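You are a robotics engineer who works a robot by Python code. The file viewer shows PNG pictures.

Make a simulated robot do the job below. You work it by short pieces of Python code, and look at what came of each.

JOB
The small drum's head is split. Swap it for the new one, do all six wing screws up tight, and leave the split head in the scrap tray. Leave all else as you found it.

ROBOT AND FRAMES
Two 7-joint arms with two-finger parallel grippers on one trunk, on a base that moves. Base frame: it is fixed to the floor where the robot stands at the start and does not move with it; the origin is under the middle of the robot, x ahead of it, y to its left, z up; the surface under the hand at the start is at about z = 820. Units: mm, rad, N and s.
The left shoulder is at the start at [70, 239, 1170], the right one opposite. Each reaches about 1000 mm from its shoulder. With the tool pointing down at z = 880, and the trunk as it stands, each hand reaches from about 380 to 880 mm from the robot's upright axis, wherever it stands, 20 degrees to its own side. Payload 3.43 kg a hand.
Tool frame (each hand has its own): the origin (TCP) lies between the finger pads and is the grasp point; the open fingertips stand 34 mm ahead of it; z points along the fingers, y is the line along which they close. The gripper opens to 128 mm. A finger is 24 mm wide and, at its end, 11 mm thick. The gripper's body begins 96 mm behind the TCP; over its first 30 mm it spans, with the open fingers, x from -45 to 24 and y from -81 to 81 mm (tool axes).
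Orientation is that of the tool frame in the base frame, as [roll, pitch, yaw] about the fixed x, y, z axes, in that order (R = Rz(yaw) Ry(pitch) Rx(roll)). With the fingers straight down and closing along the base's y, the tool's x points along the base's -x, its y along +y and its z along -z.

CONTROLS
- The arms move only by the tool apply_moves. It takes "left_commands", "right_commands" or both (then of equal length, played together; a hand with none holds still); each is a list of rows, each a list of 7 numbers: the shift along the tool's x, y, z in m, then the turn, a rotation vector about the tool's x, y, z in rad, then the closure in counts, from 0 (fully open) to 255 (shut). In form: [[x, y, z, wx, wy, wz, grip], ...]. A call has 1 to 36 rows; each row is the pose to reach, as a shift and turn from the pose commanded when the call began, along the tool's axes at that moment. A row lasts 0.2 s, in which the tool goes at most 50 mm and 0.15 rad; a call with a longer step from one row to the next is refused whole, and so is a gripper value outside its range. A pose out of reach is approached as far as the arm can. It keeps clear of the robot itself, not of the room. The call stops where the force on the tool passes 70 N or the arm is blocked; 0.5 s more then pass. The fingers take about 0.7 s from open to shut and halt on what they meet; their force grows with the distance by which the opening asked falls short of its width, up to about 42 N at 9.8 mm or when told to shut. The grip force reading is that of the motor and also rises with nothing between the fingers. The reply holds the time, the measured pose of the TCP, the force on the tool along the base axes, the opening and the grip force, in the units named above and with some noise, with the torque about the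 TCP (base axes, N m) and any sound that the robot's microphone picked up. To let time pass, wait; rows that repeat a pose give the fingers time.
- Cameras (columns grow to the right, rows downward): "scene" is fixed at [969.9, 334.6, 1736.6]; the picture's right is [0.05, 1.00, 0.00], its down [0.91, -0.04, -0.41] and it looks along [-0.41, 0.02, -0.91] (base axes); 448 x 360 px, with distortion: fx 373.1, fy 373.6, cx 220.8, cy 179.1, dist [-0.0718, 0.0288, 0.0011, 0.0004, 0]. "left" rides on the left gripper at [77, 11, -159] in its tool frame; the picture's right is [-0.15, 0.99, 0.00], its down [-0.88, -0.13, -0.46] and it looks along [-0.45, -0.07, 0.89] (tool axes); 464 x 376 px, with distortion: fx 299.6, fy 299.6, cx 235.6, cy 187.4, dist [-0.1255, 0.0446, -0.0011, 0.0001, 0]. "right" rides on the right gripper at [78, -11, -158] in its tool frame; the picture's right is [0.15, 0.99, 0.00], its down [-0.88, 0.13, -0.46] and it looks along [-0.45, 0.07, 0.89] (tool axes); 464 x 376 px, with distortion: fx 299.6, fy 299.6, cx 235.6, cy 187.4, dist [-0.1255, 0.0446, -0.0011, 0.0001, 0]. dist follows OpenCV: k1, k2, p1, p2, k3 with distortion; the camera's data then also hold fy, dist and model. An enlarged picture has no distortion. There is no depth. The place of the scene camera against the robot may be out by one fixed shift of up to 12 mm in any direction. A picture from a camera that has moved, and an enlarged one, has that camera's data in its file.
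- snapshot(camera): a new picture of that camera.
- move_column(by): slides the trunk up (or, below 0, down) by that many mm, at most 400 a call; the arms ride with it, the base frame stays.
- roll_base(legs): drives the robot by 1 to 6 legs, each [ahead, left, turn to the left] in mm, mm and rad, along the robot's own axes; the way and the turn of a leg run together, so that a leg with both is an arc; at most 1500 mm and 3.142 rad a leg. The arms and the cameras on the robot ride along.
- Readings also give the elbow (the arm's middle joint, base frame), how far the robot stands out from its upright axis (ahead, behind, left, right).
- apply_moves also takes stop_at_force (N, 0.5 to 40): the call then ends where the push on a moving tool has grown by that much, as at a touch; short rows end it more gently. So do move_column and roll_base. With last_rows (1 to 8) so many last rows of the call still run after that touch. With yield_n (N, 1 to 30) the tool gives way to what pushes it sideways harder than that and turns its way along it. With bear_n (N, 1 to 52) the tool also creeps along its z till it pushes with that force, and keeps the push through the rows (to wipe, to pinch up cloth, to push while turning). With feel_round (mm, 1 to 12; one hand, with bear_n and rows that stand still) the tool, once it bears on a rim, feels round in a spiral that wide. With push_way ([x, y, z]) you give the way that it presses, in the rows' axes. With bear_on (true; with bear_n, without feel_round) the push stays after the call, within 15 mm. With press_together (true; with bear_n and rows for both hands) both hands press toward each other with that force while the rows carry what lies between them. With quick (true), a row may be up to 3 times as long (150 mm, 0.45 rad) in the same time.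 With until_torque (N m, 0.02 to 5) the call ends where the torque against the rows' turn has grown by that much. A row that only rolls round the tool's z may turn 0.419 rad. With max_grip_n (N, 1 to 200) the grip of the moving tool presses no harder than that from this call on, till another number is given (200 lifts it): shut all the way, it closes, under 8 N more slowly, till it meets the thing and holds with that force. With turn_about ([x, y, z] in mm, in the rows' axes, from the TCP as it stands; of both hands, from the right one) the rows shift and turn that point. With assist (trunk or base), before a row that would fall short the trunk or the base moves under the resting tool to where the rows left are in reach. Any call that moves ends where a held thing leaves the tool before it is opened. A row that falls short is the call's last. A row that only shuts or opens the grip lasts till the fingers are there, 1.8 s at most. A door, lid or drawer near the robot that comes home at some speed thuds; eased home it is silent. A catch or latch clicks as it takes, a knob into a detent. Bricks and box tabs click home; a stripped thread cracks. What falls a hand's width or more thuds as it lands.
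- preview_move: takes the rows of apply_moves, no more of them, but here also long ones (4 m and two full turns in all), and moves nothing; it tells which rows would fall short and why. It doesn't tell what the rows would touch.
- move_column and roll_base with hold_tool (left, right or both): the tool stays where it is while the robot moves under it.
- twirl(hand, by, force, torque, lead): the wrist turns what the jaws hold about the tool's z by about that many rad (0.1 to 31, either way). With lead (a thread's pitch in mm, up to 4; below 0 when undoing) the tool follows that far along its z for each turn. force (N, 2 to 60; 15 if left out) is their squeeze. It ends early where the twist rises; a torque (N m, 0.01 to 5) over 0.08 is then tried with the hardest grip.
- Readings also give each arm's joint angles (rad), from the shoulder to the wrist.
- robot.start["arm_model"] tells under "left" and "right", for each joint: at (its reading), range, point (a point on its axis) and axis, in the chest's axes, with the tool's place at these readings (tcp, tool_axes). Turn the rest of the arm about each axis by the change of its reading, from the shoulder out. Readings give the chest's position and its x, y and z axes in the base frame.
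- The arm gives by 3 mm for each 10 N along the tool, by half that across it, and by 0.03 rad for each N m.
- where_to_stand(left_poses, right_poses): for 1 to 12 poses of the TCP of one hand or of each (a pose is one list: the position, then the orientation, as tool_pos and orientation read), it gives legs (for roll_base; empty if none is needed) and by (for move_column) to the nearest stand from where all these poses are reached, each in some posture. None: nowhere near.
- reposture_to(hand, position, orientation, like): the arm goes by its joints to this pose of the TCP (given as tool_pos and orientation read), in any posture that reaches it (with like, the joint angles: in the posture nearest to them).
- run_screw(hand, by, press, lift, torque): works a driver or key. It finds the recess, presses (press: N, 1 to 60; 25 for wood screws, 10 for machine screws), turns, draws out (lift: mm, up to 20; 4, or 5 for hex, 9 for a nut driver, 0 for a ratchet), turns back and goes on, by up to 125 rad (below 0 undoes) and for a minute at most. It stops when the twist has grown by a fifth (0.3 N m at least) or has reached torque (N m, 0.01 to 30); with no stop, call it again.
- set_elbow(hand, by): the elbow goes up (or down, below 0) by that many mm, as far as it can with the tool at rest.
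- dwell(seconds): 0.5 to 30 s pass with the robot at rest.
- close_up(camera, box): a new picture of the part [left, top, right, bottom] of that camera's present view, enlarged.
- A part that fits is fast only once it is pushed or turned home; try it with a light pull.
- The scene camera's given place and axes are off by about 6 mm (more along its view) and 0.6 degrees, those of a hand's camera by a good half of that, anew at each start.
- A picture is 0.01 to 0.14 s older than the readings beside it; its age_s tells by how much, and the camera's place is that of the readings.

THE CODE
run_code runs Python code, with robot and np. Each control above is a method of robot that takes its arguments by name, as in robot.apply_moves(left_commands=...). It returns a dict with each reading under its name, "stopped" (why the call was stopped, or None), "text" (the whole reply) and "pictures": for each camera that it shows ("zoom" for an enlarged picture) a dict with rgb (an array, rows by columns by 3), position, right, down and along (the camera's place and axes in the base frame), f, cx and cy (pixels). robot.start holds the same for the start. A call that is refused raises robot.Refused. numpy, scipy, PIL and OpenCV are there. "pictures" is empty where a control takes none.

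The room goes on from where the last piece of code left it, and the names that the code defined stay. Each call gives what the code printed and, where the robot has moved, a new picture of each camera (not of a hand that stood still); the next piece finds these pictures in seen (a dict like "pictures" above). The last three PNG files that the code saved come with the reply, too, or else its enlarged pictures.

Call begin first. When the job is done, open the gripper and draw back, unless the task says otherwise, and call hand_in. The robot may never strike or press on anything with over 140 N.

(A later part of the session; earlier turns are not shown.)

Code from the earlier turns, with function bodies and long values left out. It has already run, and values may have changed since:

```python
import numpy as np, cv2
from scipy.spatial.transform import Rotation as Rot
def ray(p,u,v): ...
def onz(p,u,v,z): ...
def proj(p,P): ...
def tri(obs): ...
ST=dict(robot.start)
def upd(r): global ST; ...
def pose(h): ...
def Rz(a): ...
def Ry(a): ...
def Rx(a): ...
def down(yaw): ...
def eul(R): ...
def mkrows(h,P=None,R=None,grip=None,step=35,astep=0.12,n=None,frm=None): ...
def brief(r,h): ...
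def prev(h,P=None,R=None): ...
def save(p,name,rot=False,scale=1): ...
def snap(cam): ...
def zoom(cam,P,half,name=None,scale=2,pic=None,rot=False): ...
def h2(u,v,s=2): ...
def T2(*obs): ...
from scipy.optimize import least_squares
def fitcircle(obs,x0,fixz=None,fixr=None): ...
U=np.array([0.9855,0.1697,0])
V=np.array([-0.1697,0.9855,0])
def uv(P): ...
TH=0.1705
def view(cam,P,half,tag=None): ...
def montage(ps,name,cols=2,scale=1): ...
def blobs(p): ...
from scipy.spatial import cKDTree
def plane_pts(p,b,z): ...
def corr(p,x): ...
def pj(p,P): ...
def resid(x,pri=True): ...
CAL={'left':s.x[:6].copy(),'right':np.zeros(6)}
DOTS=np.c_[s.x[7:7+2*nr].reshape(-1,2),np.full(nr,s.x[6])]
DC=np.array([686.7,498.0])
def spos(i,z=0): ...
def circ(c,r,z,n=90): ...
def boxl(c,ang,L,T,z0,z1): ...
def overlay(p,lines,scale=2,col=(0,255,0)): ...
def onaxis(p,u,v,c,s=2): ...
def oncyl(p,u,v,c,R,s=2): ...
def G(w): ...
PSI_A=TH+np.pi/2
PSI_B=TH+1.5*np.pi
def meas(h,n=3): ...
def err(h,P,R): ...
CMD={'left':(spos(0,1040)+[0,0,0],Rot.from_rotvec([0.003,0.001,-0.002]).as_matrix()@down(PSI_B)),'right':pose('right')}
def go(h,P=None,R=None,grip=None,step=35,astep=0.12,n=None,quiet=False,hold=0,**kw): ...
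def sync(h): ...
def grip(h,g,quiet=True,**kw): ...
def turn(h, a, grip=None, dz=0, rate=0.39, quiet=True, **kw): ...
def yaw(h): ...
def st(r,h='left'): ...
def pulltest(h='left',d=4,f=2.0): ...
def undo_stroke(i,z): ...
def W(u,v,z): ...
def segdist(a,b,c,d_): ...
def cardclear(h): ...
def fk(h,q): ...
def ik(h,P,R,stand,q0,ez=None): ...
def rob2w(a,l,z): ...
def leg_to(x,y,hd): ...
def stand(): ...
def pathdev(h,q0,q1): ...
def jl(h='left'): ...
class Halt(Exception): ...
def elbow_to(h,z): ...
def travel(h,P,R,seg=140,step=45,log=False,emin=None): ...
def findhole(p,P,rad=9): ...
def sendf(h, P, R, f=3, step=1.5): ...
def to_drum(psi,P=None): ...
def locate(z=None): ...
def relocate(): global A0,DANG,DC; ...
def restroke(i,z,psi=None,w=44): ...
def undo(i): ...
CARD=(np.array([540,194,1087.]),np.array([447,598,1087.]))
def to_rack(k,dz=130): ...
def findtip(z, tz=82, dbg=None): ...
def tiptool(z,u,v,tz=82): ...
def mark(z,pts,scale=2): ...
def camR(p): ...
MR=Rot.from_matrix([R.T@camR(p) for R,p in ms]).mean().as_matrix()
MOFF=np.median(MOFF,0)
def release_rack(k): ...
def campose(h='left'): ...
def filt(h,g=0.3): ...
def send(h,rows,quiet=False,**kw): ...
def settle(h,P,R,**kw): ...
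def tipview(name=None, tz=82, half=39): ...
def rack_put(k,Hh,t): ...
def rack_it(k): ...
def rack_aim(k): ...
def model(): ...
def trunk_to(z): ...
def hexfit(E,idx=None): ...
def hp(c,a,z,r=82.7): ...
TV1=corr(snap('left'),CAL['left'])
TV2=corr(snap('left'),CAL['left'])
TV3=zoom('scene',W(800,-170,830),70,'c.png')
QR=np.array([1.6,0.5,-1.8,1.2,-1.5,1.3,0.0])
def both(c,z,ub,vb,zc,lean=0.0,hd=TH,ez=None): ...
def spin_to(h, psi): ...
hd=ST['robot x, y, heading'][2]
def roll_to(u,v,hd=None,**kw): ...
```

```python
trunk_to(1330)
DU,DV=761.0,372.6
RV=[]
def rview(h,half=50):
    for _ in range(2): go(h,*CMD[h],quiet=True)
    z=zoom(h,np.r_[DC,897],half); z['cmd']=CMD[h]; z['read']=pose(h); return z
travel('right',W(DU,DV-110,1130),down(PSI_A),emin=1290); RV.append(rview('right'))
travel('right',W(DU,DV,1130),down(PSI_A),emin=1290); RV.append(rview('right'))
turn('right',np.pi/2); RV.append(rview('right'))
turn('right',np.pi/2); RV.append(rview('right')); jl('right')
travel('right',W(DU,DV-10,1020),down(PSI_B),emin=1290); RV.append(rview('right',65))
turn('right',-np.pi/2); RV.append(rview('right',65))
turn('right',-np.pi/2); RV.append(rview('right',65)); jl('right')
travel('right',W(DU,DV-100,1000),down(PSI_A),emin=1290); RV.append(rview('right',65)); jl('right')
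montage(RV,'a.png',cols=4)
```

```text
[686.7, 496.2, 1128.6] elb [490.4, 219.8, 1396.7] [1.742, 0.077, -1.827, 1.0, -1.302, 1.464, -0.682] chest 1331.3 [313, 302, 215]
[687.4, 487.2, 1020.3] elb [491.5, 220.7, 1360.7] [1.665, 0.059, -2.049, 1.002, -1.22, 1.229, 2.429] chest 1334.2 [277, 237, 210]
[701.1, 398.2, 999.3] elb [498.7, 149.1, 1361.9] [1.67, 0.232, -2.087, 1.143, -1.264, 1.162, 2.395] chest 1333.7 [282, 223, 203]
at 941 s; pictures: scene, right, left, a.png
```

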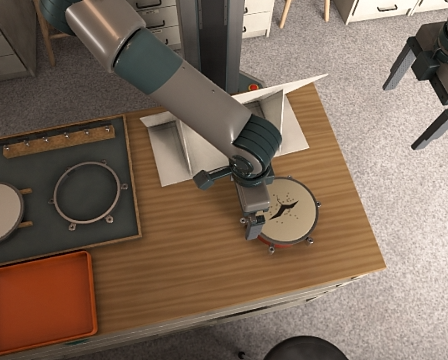

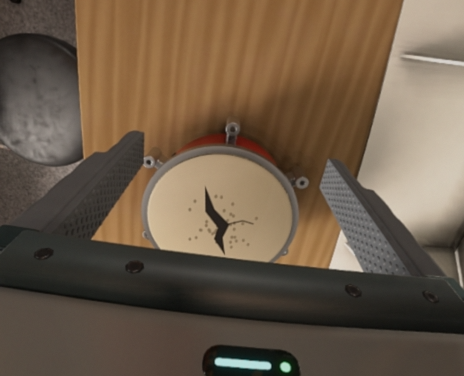

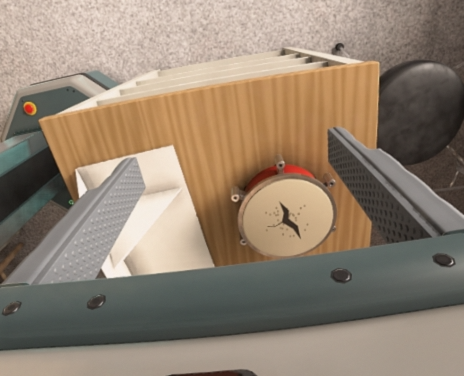

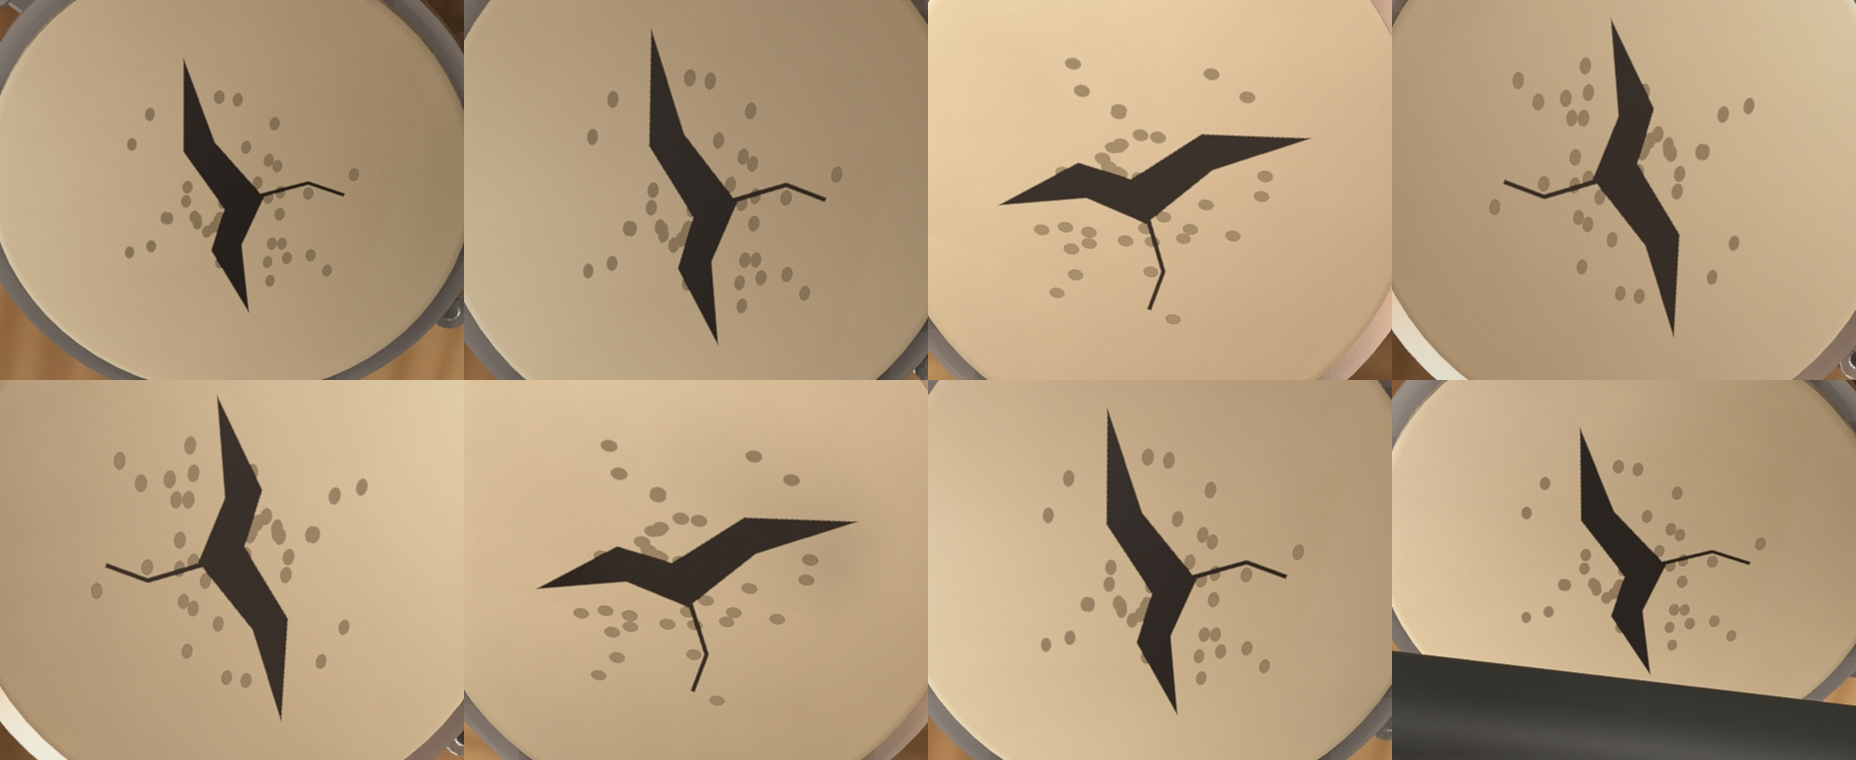

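```python
A_=DOTS[:,:2]-np.array([686.7,498.0])
def matchdots(p,ang=0.04):
    b=blobs(p); q=plane_pts(p,b,897.1); A=A_@Rz(ang)[:2,:2].T+DC; best=None
    for i in range(len(q)):
        for j in range(len(A)):
            t=q[i]-A[j]
            if np.linalg.norm(t)>20: continue
            d,ix=cKDTree(A).query(q-t); sc=(d<1.8).sum()
            if best is None or sc>best[0]: best=(sc,d,ix)
    sc,d,ix=best; return b[d<1.8],ix[d<1.8]
MM=[matchdots(p) for p in RV]; print([len(m[1]) for m in MM])
def res2(x):
    cam=x[:6]; pts=np.c_[A_@Rz(x[8])[:2,:2].T+x[6:8],np.full(len(A_),897.1)]; e=x[9:].reshape(-1,6)
    out=[((pj(corr(corr(p,cam),e[k]),pts[MM[k][1]])-MM[k][0])/0.4).ravel() for k,p in enumerate(RV)]
    return np.concatenate(out+[cam[:3]/3,cam[3:]/0.006,(e[:,:3]/0.5).ravel(),(e[:,3:]/0.001).ravel()])
s=least_squares(res2,np.r_[np.zeros(6),DC,0.04,np.zeros(6*len(RV))],x_scale=np.r_[[1]*3,[.002]*3,1,1,.002,([1]*3+[.002]*3)*len(RV)])
print(s.x[:3],s.x[3:6]*1000,s.x[6:9]); print(s.x[9:].reshape(-1,6)*[1,1,1,1000,1000,1000])
CAL['right']=s.x[:6].copy()
mo=np.array([p['cmd'][1].T@(p['position']-p['cmd'][0]) for p in RV]); print(mo.mean(0),mo.std(0))
MOUNT={'left':(MOFF,MR),'right':(mo.mean(0),Rot.from_matrix([p['cmd'][1].T@camR(p) for p in RV]).mean().as_matrix())}
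def steady(h,P,half):
    p,R=CMD[h]; raw=zoom(h,P,half) if half else snap(h)
    q=dict(raw); q['position']=p+R@MOUNT[h][0]; q['right'],q['down'],q['along']=(R@MOUNT[h][1]).T
    z=corr(q,CAL[h]); z['tcp']=p; z['R']=R; z['rawc']=corr(raw,CAL[h]); return z
def dotpose(p):
    b,ix=matchdots(p); q=plane_pts(p,b,897.1); a=A_[ix]; am,qm=a.mean(0),q.mean(0)
    ang=np.arctan2(np.sum((a-am)[:,0]*(q-qm)[:,1]-(a-am)[:,1]*(q-qm)[:,0]),np.sum((a-am)*(q-qm)))
    return qm-Rz(ang)[:2,:2]@am,round(ang,4),len(ix)
travel('right',W(DU,DV-110,1000),down(PSI_A),emin=1290)
travel('left',W(DU,DV+200,1130),down(PSI_B),emin=1290)
travel('left',W(DU,DV+110,1000),down(PSI_B),emin=1290); jl()
for h in ('left','right'):
    for _ in range(3): go(h,*CMD[h],quiet=True)
ZL=steady('left',np.r_[DC,897],65); ZR=steady('right',np.r_[DC,897],65)
print(dotpose(ZL),dotpose(ZL['rawc']),dotpose(ZR),dotpose(ZR['rawc']))
YL=steady('left',W(DU,DV+50,880),100); YR=steady('right',W(DU,DV-50,880),100)
c=dotpose(ZL)[0]
montage([overlay(p,[circ(c,85,894),circ(c,85,886),circ(c,77.3,897)]) for p in (YL,YR)],'a.png')
```

```text
[17, 19, 19, 20, 20, 19, 18, 18]
[-0.111  2.02  -7.657] [-1.346 -0.958 -0.023] [686.513 497.639   0.037]
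[[ 0.522 -0.465 -0.142  0.736  0.865 -0.332]
 [-0.555  0.283 -0.02  -0.499 -0.976 -0.021]
 [ 0.601  0.437 -0.525 -0.594  0.944  0.2  ]
 [-0.115  0.172 -0.676 -0.088 -0.481  0.65 ]
 [-0.121 -0.286  0.032  0.3   -0.195 -0.095]
 [ 0.01  -0.345  0.653  0.295  0.14  -0.055]
 [ 0.261  0.205  0.158 -0.267  0.574 -0.738]
 [-0.607  0.054  0.306  0.08  -0.897  0.391]]
[  77.698  -10.976 -158.059] [1.281 0.991 0.685]
[669.9, 602.2, 1000.7] elb [393.1, 749.3, 1381.8] [1.726, 0.204, -2.22, 1.136, -1.133, 1.093, 2.344] chest 1333.6 [334, 243, 218]
(array([687.663, 499.177]), np.float64(0.041), 17) (array([688.832, 496.399]), np.float64(0.0402), 17) (array([687.076, 497.768]), np.float64(0.0378), 17) (array([687.84 , 497.095]), np.float64(0.0369), 17)
at 948 s; pictures: scene, right, left, a.png
```

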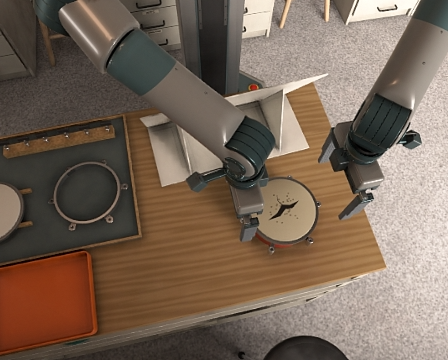

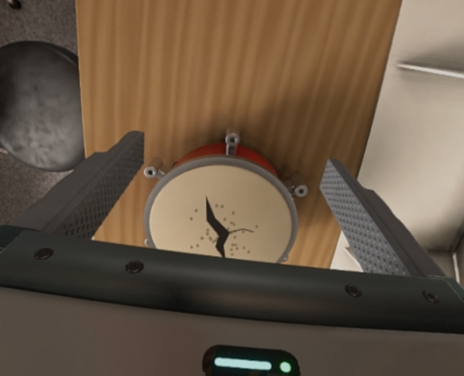

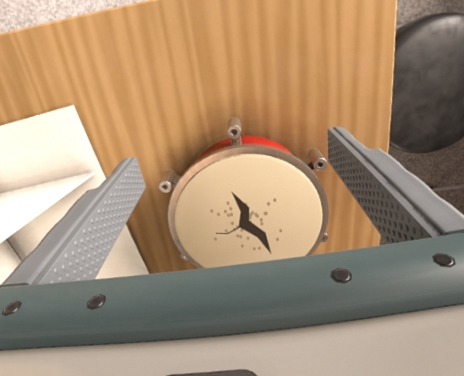

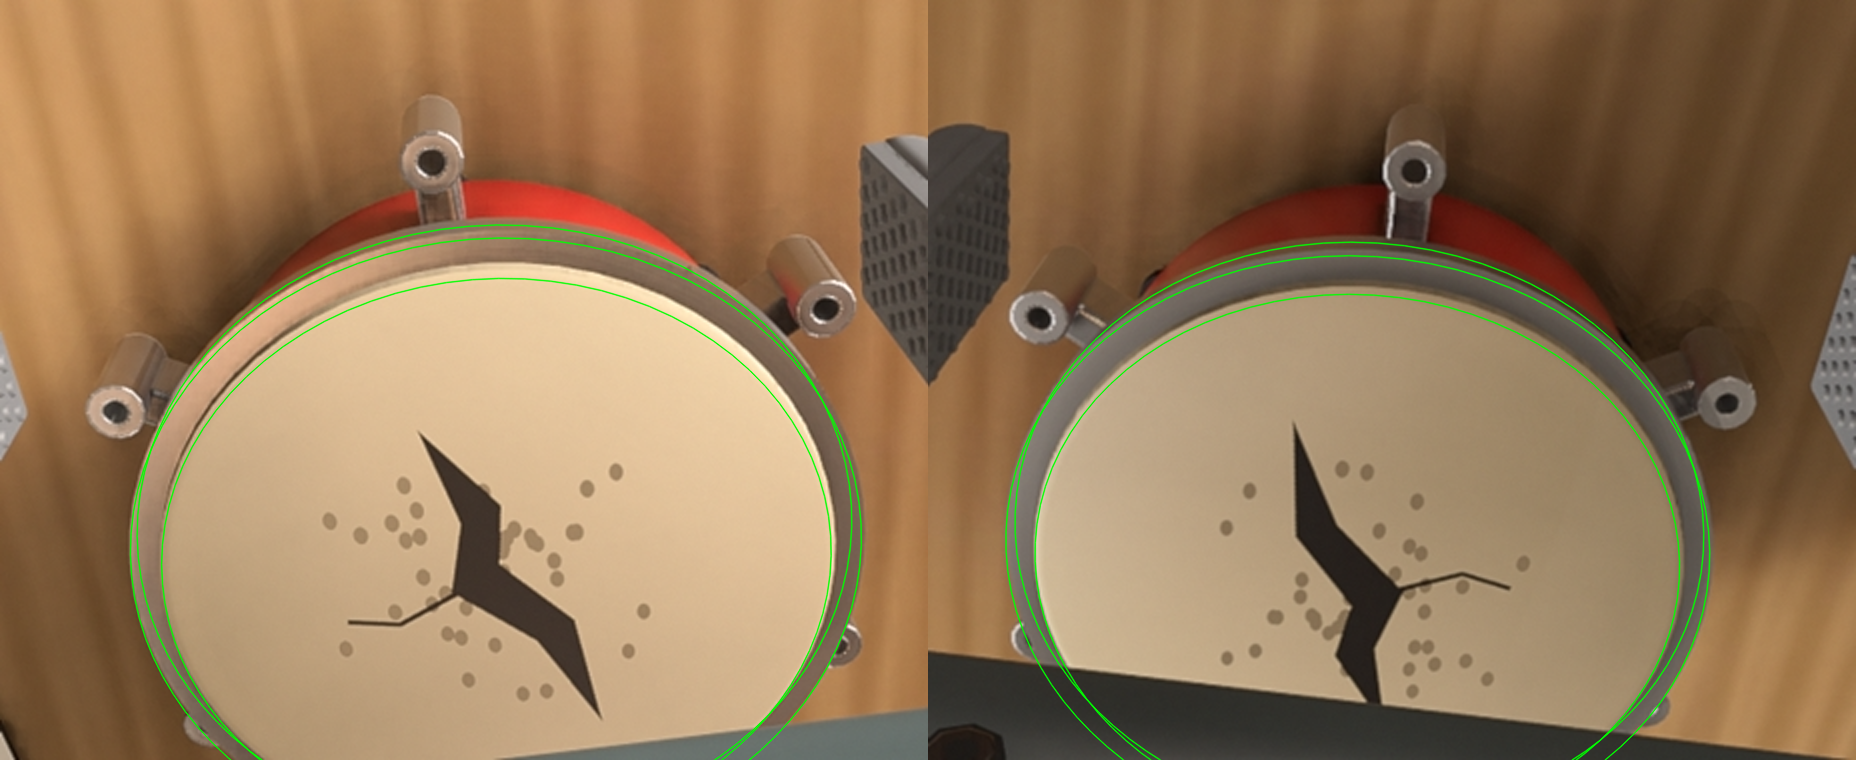

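```python
DC=np.array([687.1,498.0]); DU,DV=uv(np.r_[DC,0])[:2]
res={}
for h,s_,psi in (('left',1,PSI_B),('right',-1,PSI_A)):
    go(h,W(DU,DV+s_*65,945),down(psi),grip=255,quiet=True,step=20); go(h,W(DU,DV+s_*65,943),down(psi),quiet=True)
    r=sendf(h,W(DU,DV+s_*65,918),down(psi),f=2.5,step=0.8); st(r,h)
    res[h]=meas(h,1)[0]
    go(h,W(DU,DV+s_*65,960),down(psi),quiet=True)
    go(h,W(DU,DV+s_*110,990),down(psi),grip=G(46),quiet=True); jl(h)
print(res)
print(fitcircle([(YL,[(500,262),(161,555),(836,550),(300,326),(700,325)]),(YR,[(1345-928,286),(1034-928,548),(1683-928,565),(1170-928,343),(1540-928,360)])],[687,498,895,77]))
print(fitcircle([(YL,[(130,545),(863,545)]),(YR,[(1005-928,540),(1712-928,555)])],[687,498,891,85],fixz=891))
print('lugs',[np.round(onz(p,*h2(u,v),872),1).tolist() for p,u,v in [(YL,825,307),(YL,431,161),(YL,116,411),(YR,1726-928,403),(YR,1414-928,172),(YR,1038-928,317)]])
```

```text
t955 yaw 4.878 [675.8, 561.6, 928.8] F [0.1, 0.4, 2.2] T [0.02, 0.03, -0.04] w 0.0 elb 1319.6 stopped in row 20 (left hand): the force on the tool changed []
[666.9, 607.2, 989.1] elb [393.2, 759.3, 1370.8] [1.709, 0.22, -2.194, 1.141, -1.173, 1.105, 2.356] chest 1329.1 [329, 234, 216]
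  t964 yaw 1.743 [698.5, 433.5, 928.2] F [-0.5, -0.5, 0.6] T [-0.01, -0.02, 0.03] w 0.0 elb 1310.5 stopped in row 22 (right hand): the force on the tool change []
[706.1, 389.3, 991.2] elb [496.8, 145.0, 1358.1] [1.676, 0.237, -2.11, 1.136, -1.243, 1.154, 2.374] chest 1328.6 [279, 218, 205]
{'left': array([675.8, 561.6, 928.8]), 'right': array([698.6, 433.3, 928.2])}
(array([687.752, 500.693, 896.297,  77.87 ]), array([ 1.1, -0.4,  0.5, -0.4, -0.8,  2.4, -0.6,  1.1, -0.6, -2.3]))
(array([688.052, 497.591, 891.   ,  86.063]), array([ 0. ,  0.2, -0.2, -0. ]))
lugs [[761.5, 561.0, 872.0], [670.8, 593.4, 872.0], [597.4, 531.0, 872.0], [613.7, 435.8, 872.0], [704.2, 403.3, 872.0], [778.2, 464.9, 872.0]]
at 967 s; pictures: scene, right, left
```

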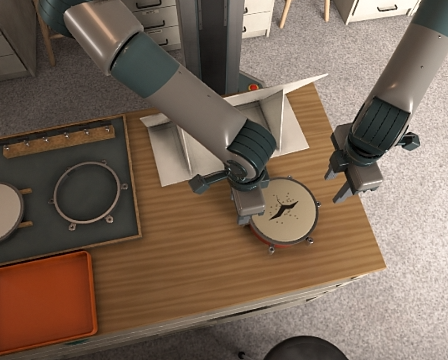

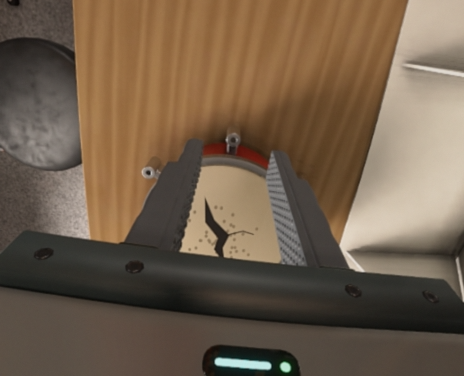

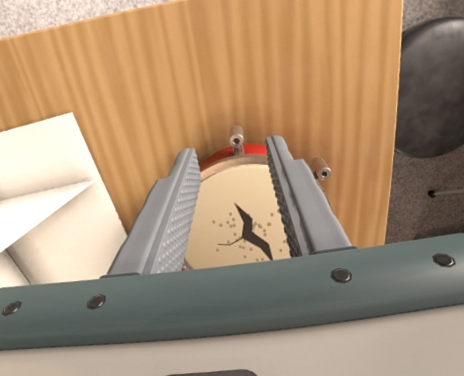

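```python
DC=np.array([687.6,498.1]); DU,DV=uv(np.r_[DC,0])[:2]
RL,RR=down(PSI_B),down(PSI_A)
for h,s_,R_ in (('left',1,RL),('right',-1,RR)):
    go(h,W(DU,DV+s_*101.5,950),R_,quiet=True,step=20); go(h,W(DU,DV+s_*101.5,940),R_,quiet=True);go(h,W(DU,DV+s_*101.5,938),R_,quiet=True)
    r=sendf(h,W(DU,DV+s_*101.5,915.5),R_,f=3,step=2); st(r,h); jl(h)
YL=steady('left',W(DU,DV+85,885),50); YR=steady('right',W(DU,DV-85,885),50)
montage([YL,YR],'a.png',scale=2)
```

```text
t972 yaw 4.884 [668.9, 598.6, 915.4] F [0.1, 0.0, 0.2] T [-0.02, -0.03, 0.02] w 46.2 elb 1314.6  []
[668.9, 598.6, 915.4] elb [400.2, 735.6, 1314.6] [1.585, 0.168, -2.208, 1.035, -1.206, 1.042, 2.335] chest 1329.2 [270, 181, 216]
  t978 yaw 1.736 [704.8, 397.4, 916.6] F [-0.7, 0.5, 0.0] T [0.01, -0.03, -0.02] w 46.6 elb 1301.1  []
[704.8, 397.4, 916.6] elb [499.2, 169.2, 1301.1] [1.552, 0.183, -2.126, 1.028, -1.279, 1.086, 2.358] chest 1329.2 [219, 161, 207]
at 978 s; pictures: scene, right, left, a.png
```

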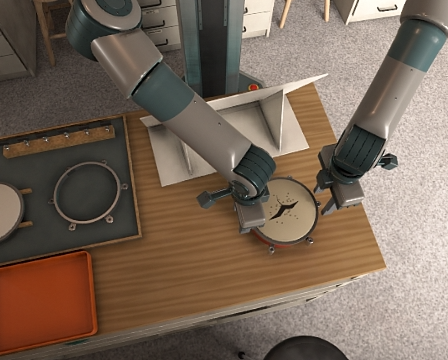

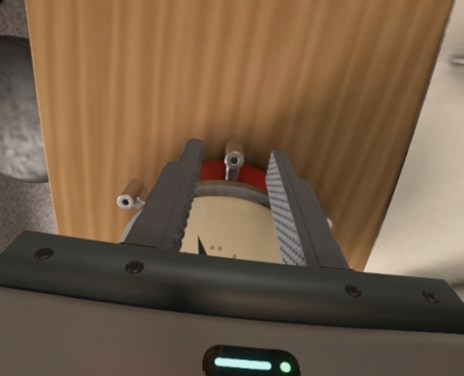

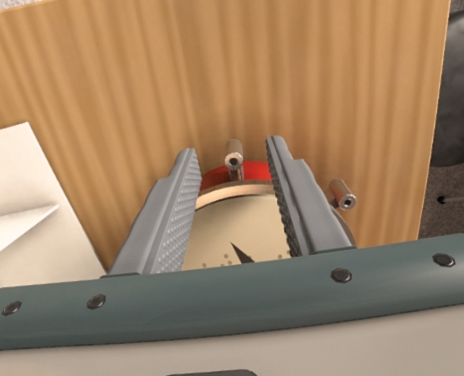

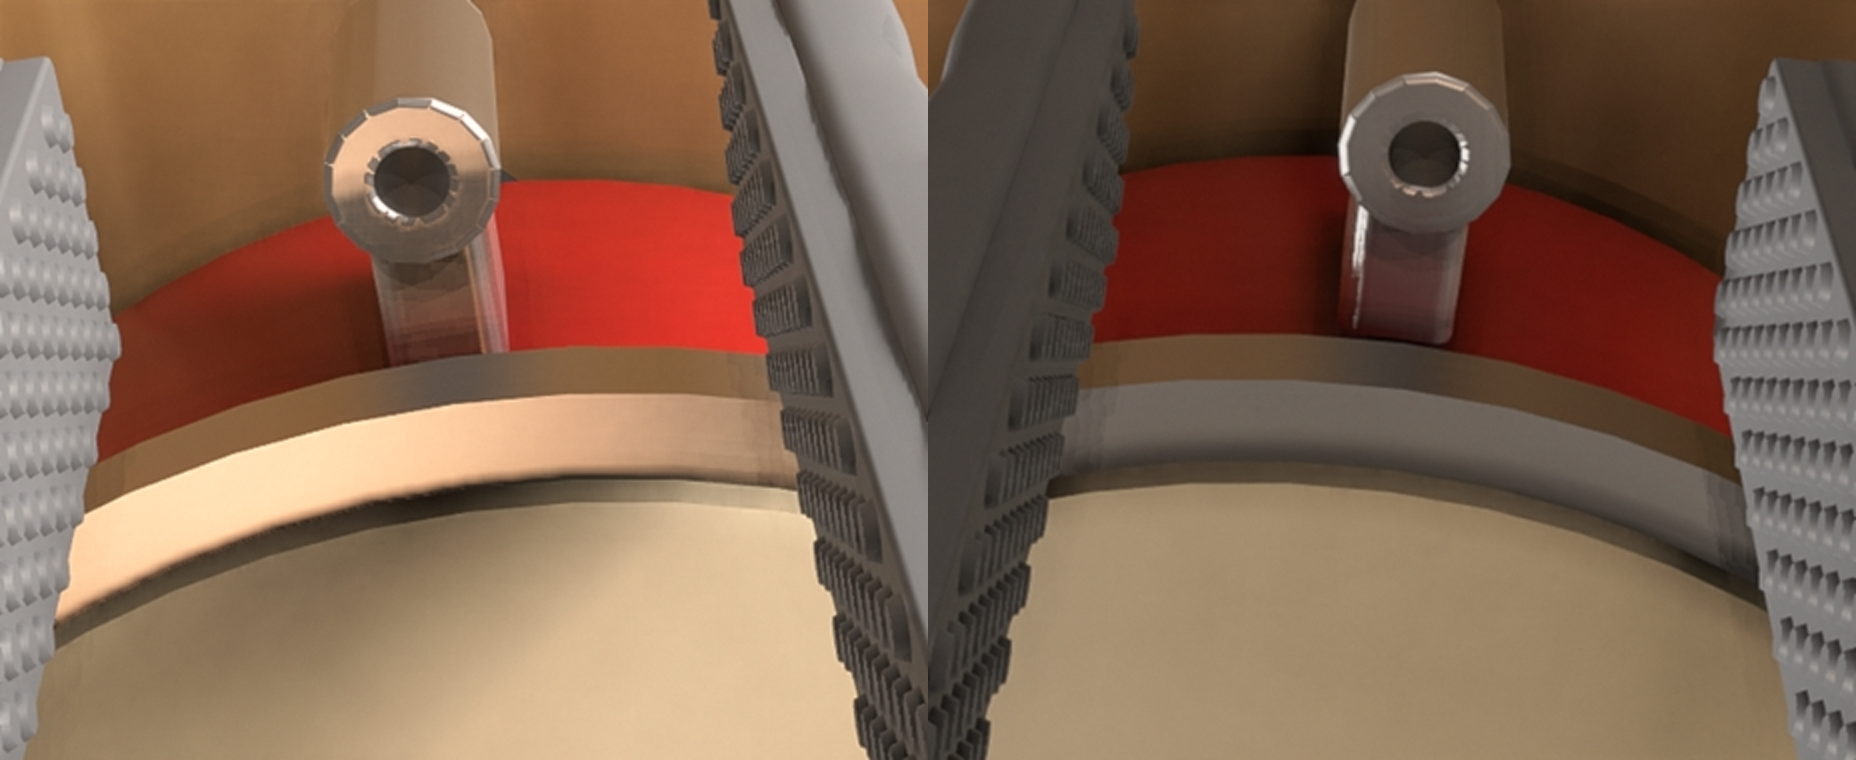

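```python
def st2(r):
    pl,pr=pose('left')[0],pose('right')[0]
    print('t%.0f'%r['clock'],'mid',np.round(uv((pl+pr)/2),1),'d',np.round(uv(pl-pr),1),'FL',np.round(uv(np.array(r['left_contact_force'])),1),'FR',np.round(uv(np.array(r['right_contact_force'])),1),'w',r['left_grip_width'],r['right_grip_width'],r['stopped'] or '')
def move2(dl,dr=None,step=20,hold=0,n=None,**kw):
    dr=dl if dr is None else dr
    if n is None: n=max(1,int(np.ceil(max(np.linalg.norm(dl),np.linalg.norm(dr))/step)))
    cm={}
    for h,d in (('left',dl),('right',dr)):
        rows=mkrows(h,CMD[h][0]+d,None,None,n=n,frm=CMD[h]); rows+=[rows[-1]]*hold
        cm[h+'_commands']=[[float(x) for x in row] for row in rows]
    r=upd(robot.apply_moves(**cm,**kw))
    for h,d in (('left',dl),('right',dr)):
        if r['stopped'] or 'bear_n' in kw or 'out of reach' in r['text']: CMD[h]=(pose(h)[0],CMD[h][1])
        else: CMD[h]=(CMD[h][0]+d,CMD[h][1])
    st2(r)
    if 'out of reach' in r['text']: print(r['text']); raise Halt('out of reach')
    return r
move2(-3*V,3*V,step=1,hold=2)
for k in range(10):
    r=move2(-0.7*V,0.7*V,hold=2)
    fl,fr=np.array(r['left_contact_force'])@V,np.array(r['right_contact_force'])@V
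    if min(fl,-fr)>3 or max(fl,-fr)>6: break
```

```text
t980 mid [762.4 374.1 915.3] d [ -0.3 197.8   1. ] FL [ 0.2 -0.3 -0.3] FR [ 0.2 -0.6 -0.4] w 46.2 46.6 
t981 mid [762.  375.1 915.5] d [ -1.9 195.8  -1.6] FL [-0.3  0.5  0.8] FR [ 0.3 -0.4  0.2] w 46.2 46.6 
t981 mid [762.8 374.6 916.2] d [ -1.1 194.1   0. ] FL [ 0.2  0.1 -0.1] FR [ 0.1 -0.2 -0.8] w 46.2 46.6 
t982 mid [761.9 374.6 915.9] d [  1.  191.6  -1. ] FL [-0.  -0.8 -0.5] FR [ 0.1 -0.   0. ] w 46.2 46.6 
t983 mid [762.1 374.6 915.2] d [  0.4 191.9  -1.9] FL [ 0.2  0.4 -0.5] FR [-0.5  0.3  0.5] w 46.2 46.6 
t984 mid [762.4 374.8 915. ] d [ -0.2 191.7  -1.9] FL [0.2 0.2 0.2] FR [-0.3 -0.7 -0.4] w 46.2 46.6 
t985 mid [761.8 375.6 916. ] d [ -0.7 188.4  -0.4] FL [-1.3 -0.3 -0.4] FR [-0.9 -0.3  0.5] w 46.2 46.6 
t985 mid [761.9 375.5 916. ] d [ -0.5 188.   -0.1] FL [-0.   0.3  0. ] FR [-0.4  0.4 -0.5] w 46.2 46.6 
t986 mid [762.5 374.9 916. ] d [  0.5 186.1  -1.5] FL [-0.2  1.3 -0.1] FR [-0.1 -1.  -0.4] w 46.2 46.6 
t987 mid [763.3 374.4 916. ] d [ -2.4 188.1  -0.5] FL [-0.2  1.4  1.5] FR [-0.2 -3.   0.8] w 46.3 46.7 
t988 mid [763.4 374.3 916. ] d [ -1.9 187.9  -0.5] FL [0.9 4.3 0.6] FR [-0.  -3.   0.3] w 46.3 46.4
at 988 s; pictures: scene, right, left
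```

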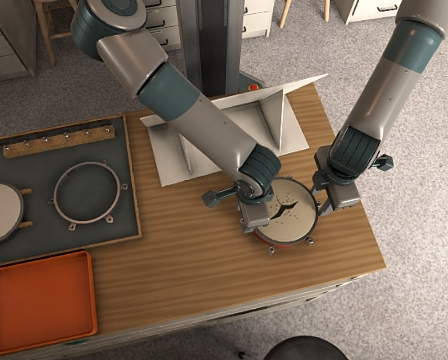

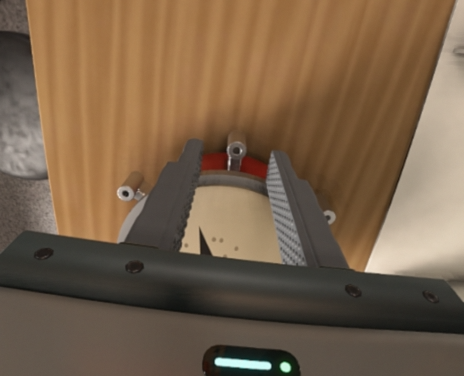

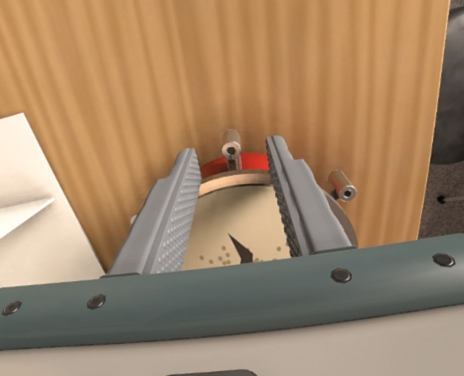

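```python
PT=dict(bear_n=9,press_together=True,turn_about=[-94.,0.,28.])
r=move2(np.zeros(3),hold=5,**PT); print([l for l in r['text'].split('\n') if not l.startswith(('left_','right_','chest','stands','trunk'))])
r=move2(np.array([0,0,40.]),step=4,hold=2,**PT)
print(r['left_orientation'],r['right_orientation']); jl(); jl('right')
zs=zoom('scene',[674,495,900],60,'a.png')
```

```text
t989 mid [763.7 373.6 915.6] d [ -0.5 186.4  -1.3] FL [0.5 8.5 1.5] FR [ 0.  -8.8  2. ] w 46.2 46.4 
['clock: 989.2', "left joints allow a turn about the tool's z of: [5.236, -0.698]", "right joints allow a turn about the tool's z of: [0.698, -5.236]", 'robot x, y, heading: [-39.5, 369.8, 0.172]']
t992 mid [762.5 374.2 955.4] d [ -0.7 186.6  -0.3] FL [ 0.8  8.9 -0.2] FR [-1.4 -8.  -0.3] w 46.2 46.4 
[-3.141, -0.015, 1.745] [3.14, -0.006, -1.405]
[671.7, 590.1, 955.2] elb [401.0, 735.3, 1343.5] [1.646, 0.166, -2.196, 1.075, -1.196, 1.089, 2.368] chest 1329.2 [295, 208, 217]
[704.1, 406.3, 955.5] elb [498.4, 170.1, 1329.5] [1.611, 0.185, -2.11, 1.07, -1.265, 1.134, 2.381] chest 1329.2 [247, 191, 208]
at 992 s; pictures: scene, right, left, a.png
```

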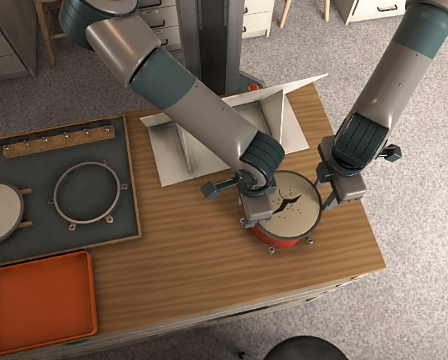

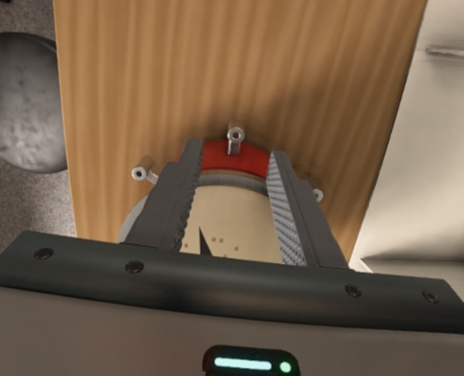

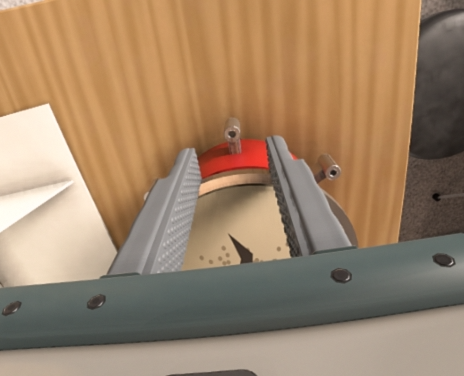

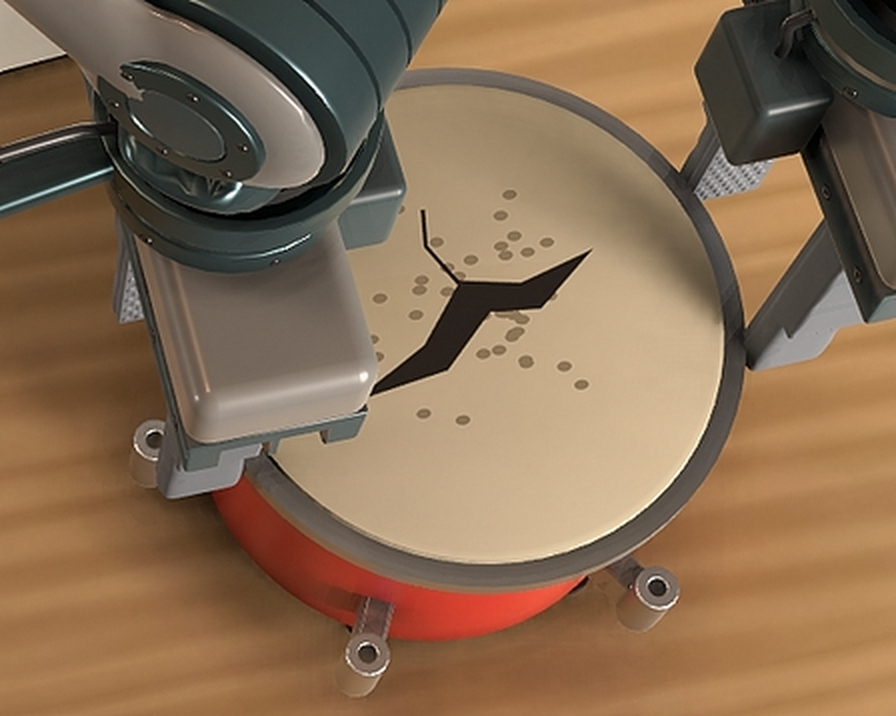

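```python
def keepR(fn):
    Rs={h:CMD[h][1] for h in CMD}; h0=ST['robot x, y, heading'][2]; r=fn(); dh=ST['robot x, y, heading'][2]-h0
    for h in CMD: CMD[h]=(pose(h)[0],Rz(dh)@Rs[h])
    return r
r=keepR(lambda: upd(robot.move_column(by=25))); st2(r)
r=keepR(lambda: roll_to(25,75,hd=ST['robot x, y, heading'][2])); st2(r)
if min(np.array(r['left_contact_force'])@V,-np.array(r['right_contact_force'])@V)>5:
    r=keepR(lambda: roll_to(25,-224,hd=ST['robot x, y, heading'][2])); st2(r)
jl(); jl('right')
```

```text
t993 mid [763.1 373.5 979. ] d [ -0.7 184.8  -0.3] FL [ 0.5  9.3 -0.3] FR [-0.  -9.1  1. ] w 46.2 46.4 
base [26.636 76.896] 0.171 None
t1004 mid [763.   74.9 980. ] d [  0.  185.7  -0.4] FL [-0.3  9.2 -0.3] FR [ 0.4 -9.4 -0.5] w 46.3 46.4 
base [  26.383 -226.869] 0.17 None
t1014 mid [ 761.2 -228.2  980.2] d [ -0.6 184.8   0.1] FL [-0.   9.2  0.3] FR [-0.1 -9.1 -1.1] w 46.3 46.4 
[772.9, -4.7, 980.3] elb [502.2, 140.3, 1365.0] [1.646, 0.166, -2.192, 1.073, -1.197, 1.093, 2.367] chest 1353.8 [286, 256, 307]
[804.8, -186.7, 980.2] elb [598.7, -427.5, 1354.5] [1.614, 0.185, -2.114, 1.07, -1.262, 1.133, 2.382] chest 1353.8 [678, 480, 463]
at 1014 s; pictures: scene, right, left
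```

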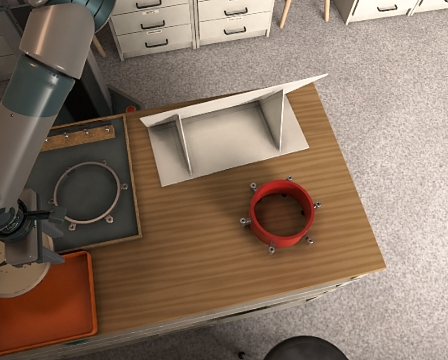

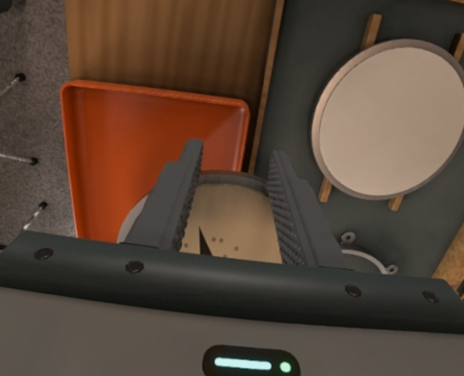

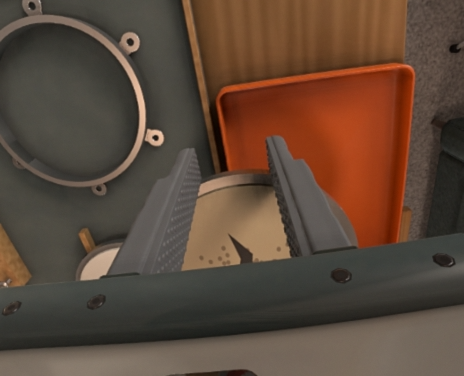

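```python
PL=corr(seen['left'],CAL['left']); PR=corr(seen['right'],CAL['right'])
for nm,p,u,v in [('L left rim',PL,310,75),('L near',PL,219,130),('L far',PL,412,150),('L far',PL,402,220),('R right rim',PR,155,89),('R near',PR,248,140),('R far',PR,67,150),('R far',PR,74,220)]:
    print(nm,np.round(uv(onz(p,u,v,846))[:2],1))
r=keepR(lambda: roll_to(46,-225,hd=ST['robot x, y, heading'][2])); st2(r)
r=move2(np.array([0,0,70.]),step=10,hold=1,**PT)
r=keepR(lambda: upd(robot.move_column(by=-125))); st2(r); jl(); jl('right')
def prev2(d,n=6):
    cm={h+'_commands':[[float(x) for x in row] for row in mkrows(h,CMD[h][0]+d,None,None,n=n,frm=CMD[h])] for h in ('left','right')}
    print(robot.preview_move(**cm)['text'])
prev2(64*U); prev2(64*U+[0,0,-30])
```

```text
L left rim [ 838.9 -101.2]
L near [ 745.6 -141.1]
L far [ 945.3 -191.4]
L far [ 943.2 -280.5]
R right rim [ 844.8 -345.5]
R near [ 746.  -305.8]
R far [ 941.4 -268.8]
R far [ 943.6 -176.1]
base [  36.707 -227.023] 0.172 None
t1016 mid [ 781.  -226.2  978.2] d [ -1.5 185.1  -0.9] FL [ 0.6 10.1 -0.2] FR [ 0.7 -9.3 -0.5] w 46.3 46.4 
t1018 mid [ 779.5 -226.1 1049.8] d [  0.1 186.2  -1.3] FL [-0.3  8.5  0.5] FR [-0.7 -8.8  0.1] w 46.3 46.3 
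t1020 mid [ 779.  -225.7  925.6] d [ -1.8 186.   -0.1] FL [0.1 9.  0.5] FR [-1.3 -7.9  0.2] w 46.3 46.3 
[789.3, 1.3, 925.6] elb [512.7, 161.8, 1286.6] [1.747, 0.195, -2.154, 1.136, -1.169, 1.173, 2.381] chest 1227.9 [204, 188, 316]
[822.6, -181.7, 925.7] elb [613.5, -431.2, 1276.3] [1.714, 0.213, -2.079, 1.129, -1.229, 1.215, 2.396] chest 1227.9 [652, 475, 469]
every row is in reach
every row is in reach
at 1020 s; pictures: scene, right, left
```

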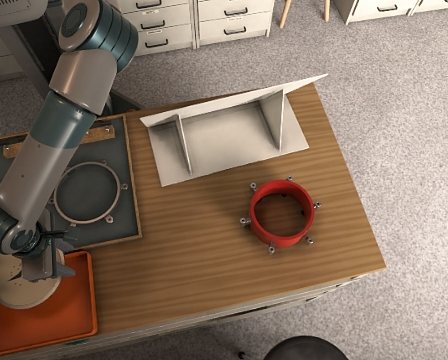

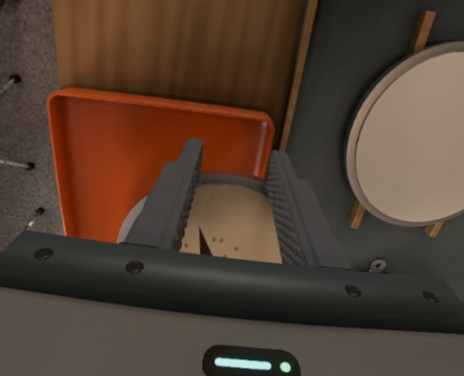

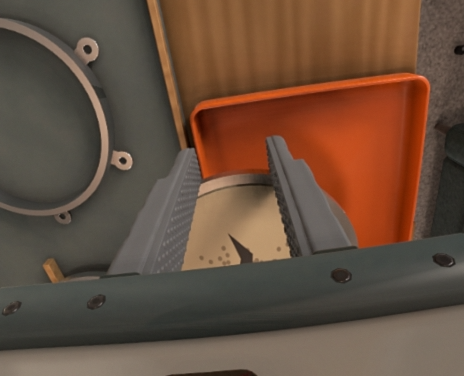

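```python
r=move2(65*U+2*V,step=8,hold=1,**PT); jl(); jl('right')
r=keepR(lambda: upd(robot.move_column(by=-32))); st2(r); jl(); jl('right')
PL=corr(snap('left'),CAL['left']); PR=corr(snap('right'),CAL['right'])
mid=(pose('left')[0]+pose('right')[0])/2
zs=zoom('scene',W(835,-190,830),70); 
ls=[circ(mid,86,846),circ(mid,86,824)]
montage([overlay(PL,ls),overlay(PR,ls)],'a.png'); save(zs,'b.png',scale=2)
```

```text
t1023 mid [ 844.6 -224.3  925.6] d [  1.  185.7   1.7] FL [0.6 9.7 0.1] FR [ -0.  -10.1  -1.3] w 46.3 46.3 
[855.2, 13.9, 926.5] elb [531.9, 96.1, 1240.9] [1.634, 0.049, -2.103, 0.658, -1.119, 1.312, 2.105] chest 1227.9 [183, 182, 364]
[885.7, -169.3, 924.8] elb [609.6, -356.6, 1231.4] [1.611, 0.047, -2.032, 0.639, -1.178, 1.34, 2.114] chest 1227.9 [573, 502, 501]
t1024 mid [ 845.6 -225.2  893.7] d [ -1.1 184.4  -0.4] FL [ 1.9 10.4 -0.7] FR [-0.5 -9.   0.6] w 46.3 46.3 
[855.4, 12.3, 893.5] elb [530.8, 101.2, 1206.9] [1.628, 0.051, -2.087, 0.656, -1.136, 1.316, 2.108] chest 1195.9 [152, 152, 365]
[887.8, -169.2, 893.9] elb [609.8, -357.9, 1200.8] [1.611, 0.044, -2.037, 0.628, -1.173, 1.34, 2.105] chest 1195.9 [568, 498, 502]
at 1024 s; pictures: scene, right, left, a.png, b.png
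```

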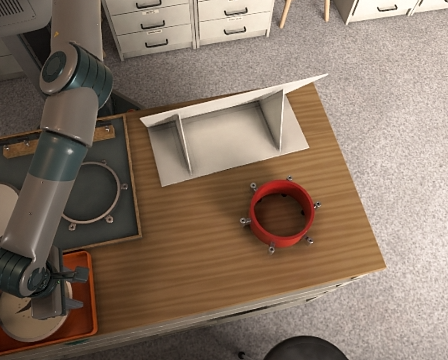

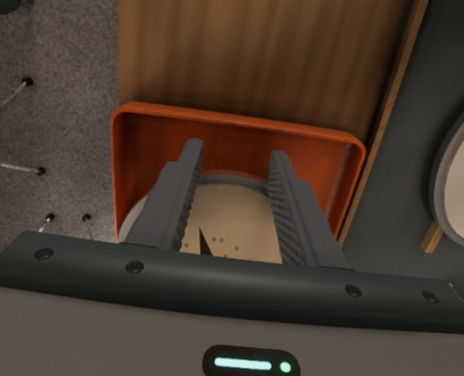

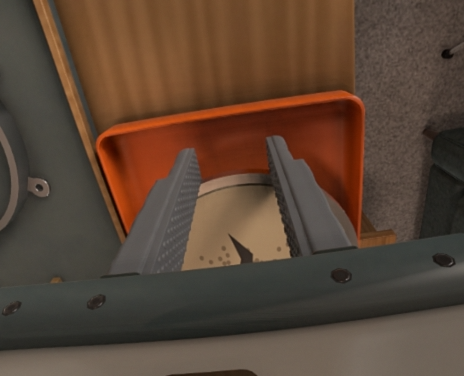

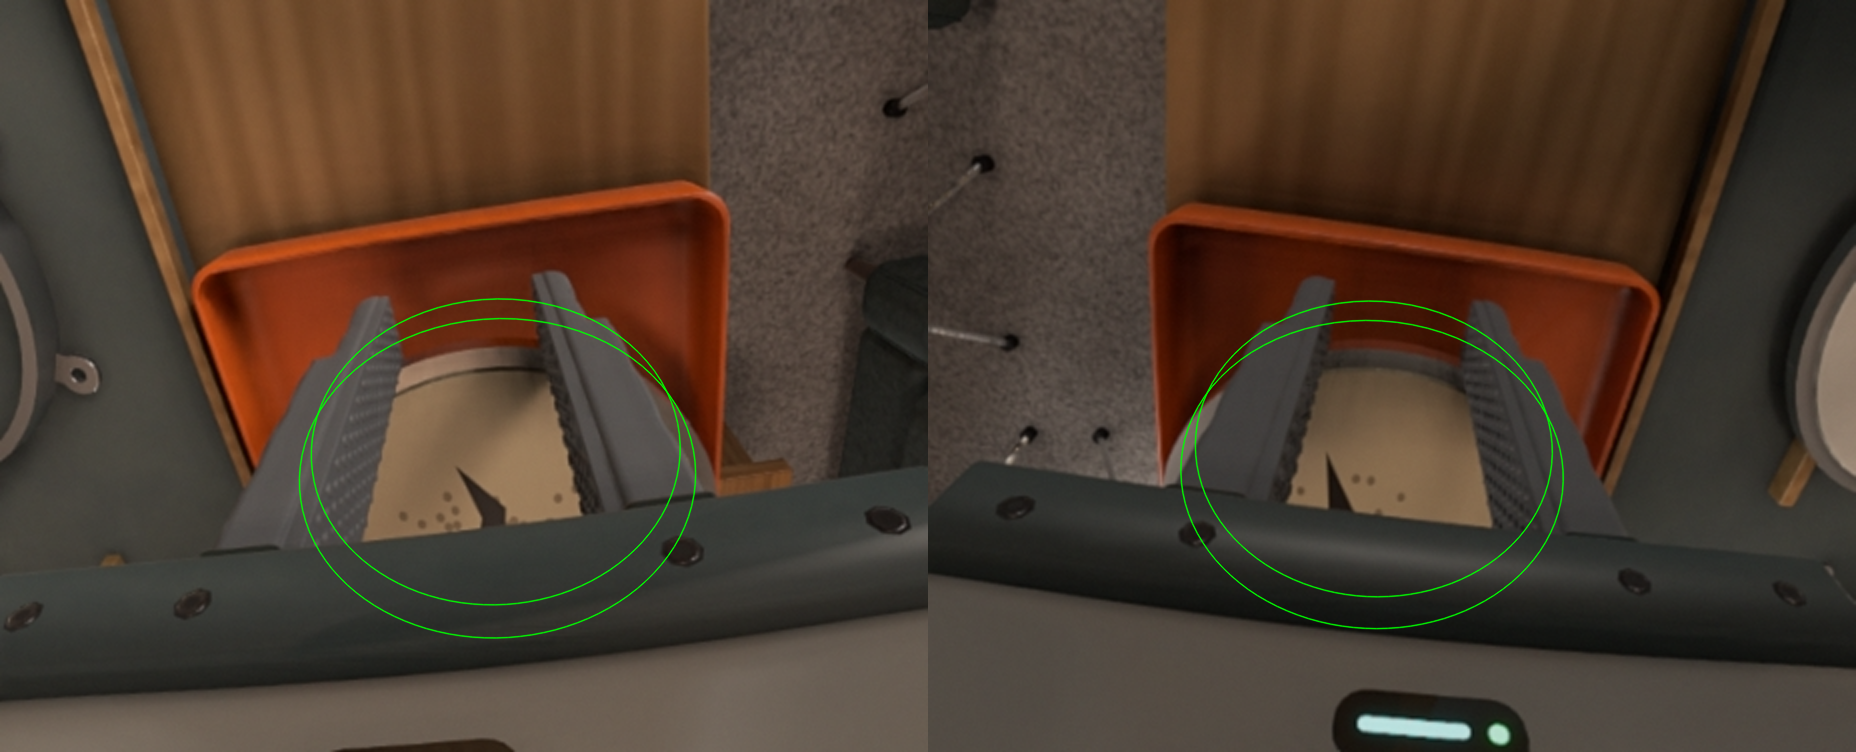

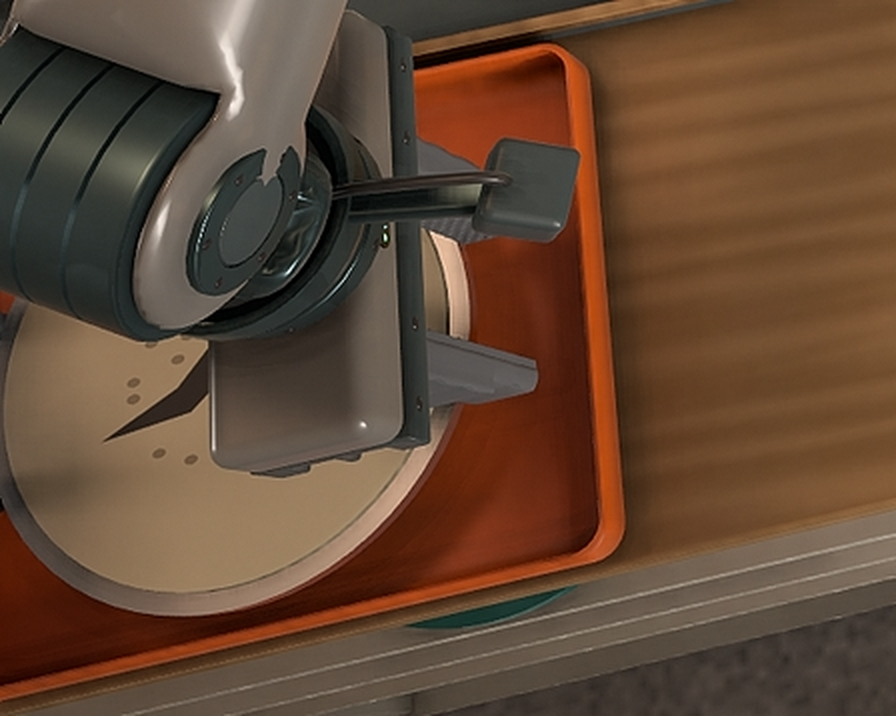

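```python
r=move2(np.array([0,0,-8.]),step=2,hold=1,**PT)
r=keepR(lambda: upd(robot.move_column(by=-32,stop_at_force=3))); st2(r); jl(); jl('right')
zs=zoom('scene',W(835,-190,830),70,'a.png')
```

```text
t1025 mid [ 845.7 -224.9  885.8] d [ -1.1 184.9  -0.8] FL [ 0.1  9.  -0.4] FR [-0.8 -8.8 -0.5] w 46.3 46.3 
t1028 mid [ 845.5 -224.6  857.8] d [ -1.2 184.5  -0.8] FL [0.3 1.5 1.4] FR [-0.3 -2.  -0.5] w 46.2 46.3 the force on the tool changed by as much as was asked; the commanded pose is now the measured one
[855.1, 12.9, 857.4] elb [532.7, 95.5, 1174.3] [1.621, 0.042, -2.112, 0.641, -1.114, 1.306, 2.096] chest 1169.5 [132, 132, 366]
[887.6, -168.7, 858.2] elb [606.9, -353.1, 1168.1] [1.6, 0.037, -2.046, 0.614, -1.168, 1.333, 2.098] chest 1169.5 [557, 493, 501]
at 1028 s; pictures: scene, right, left, a.png
```

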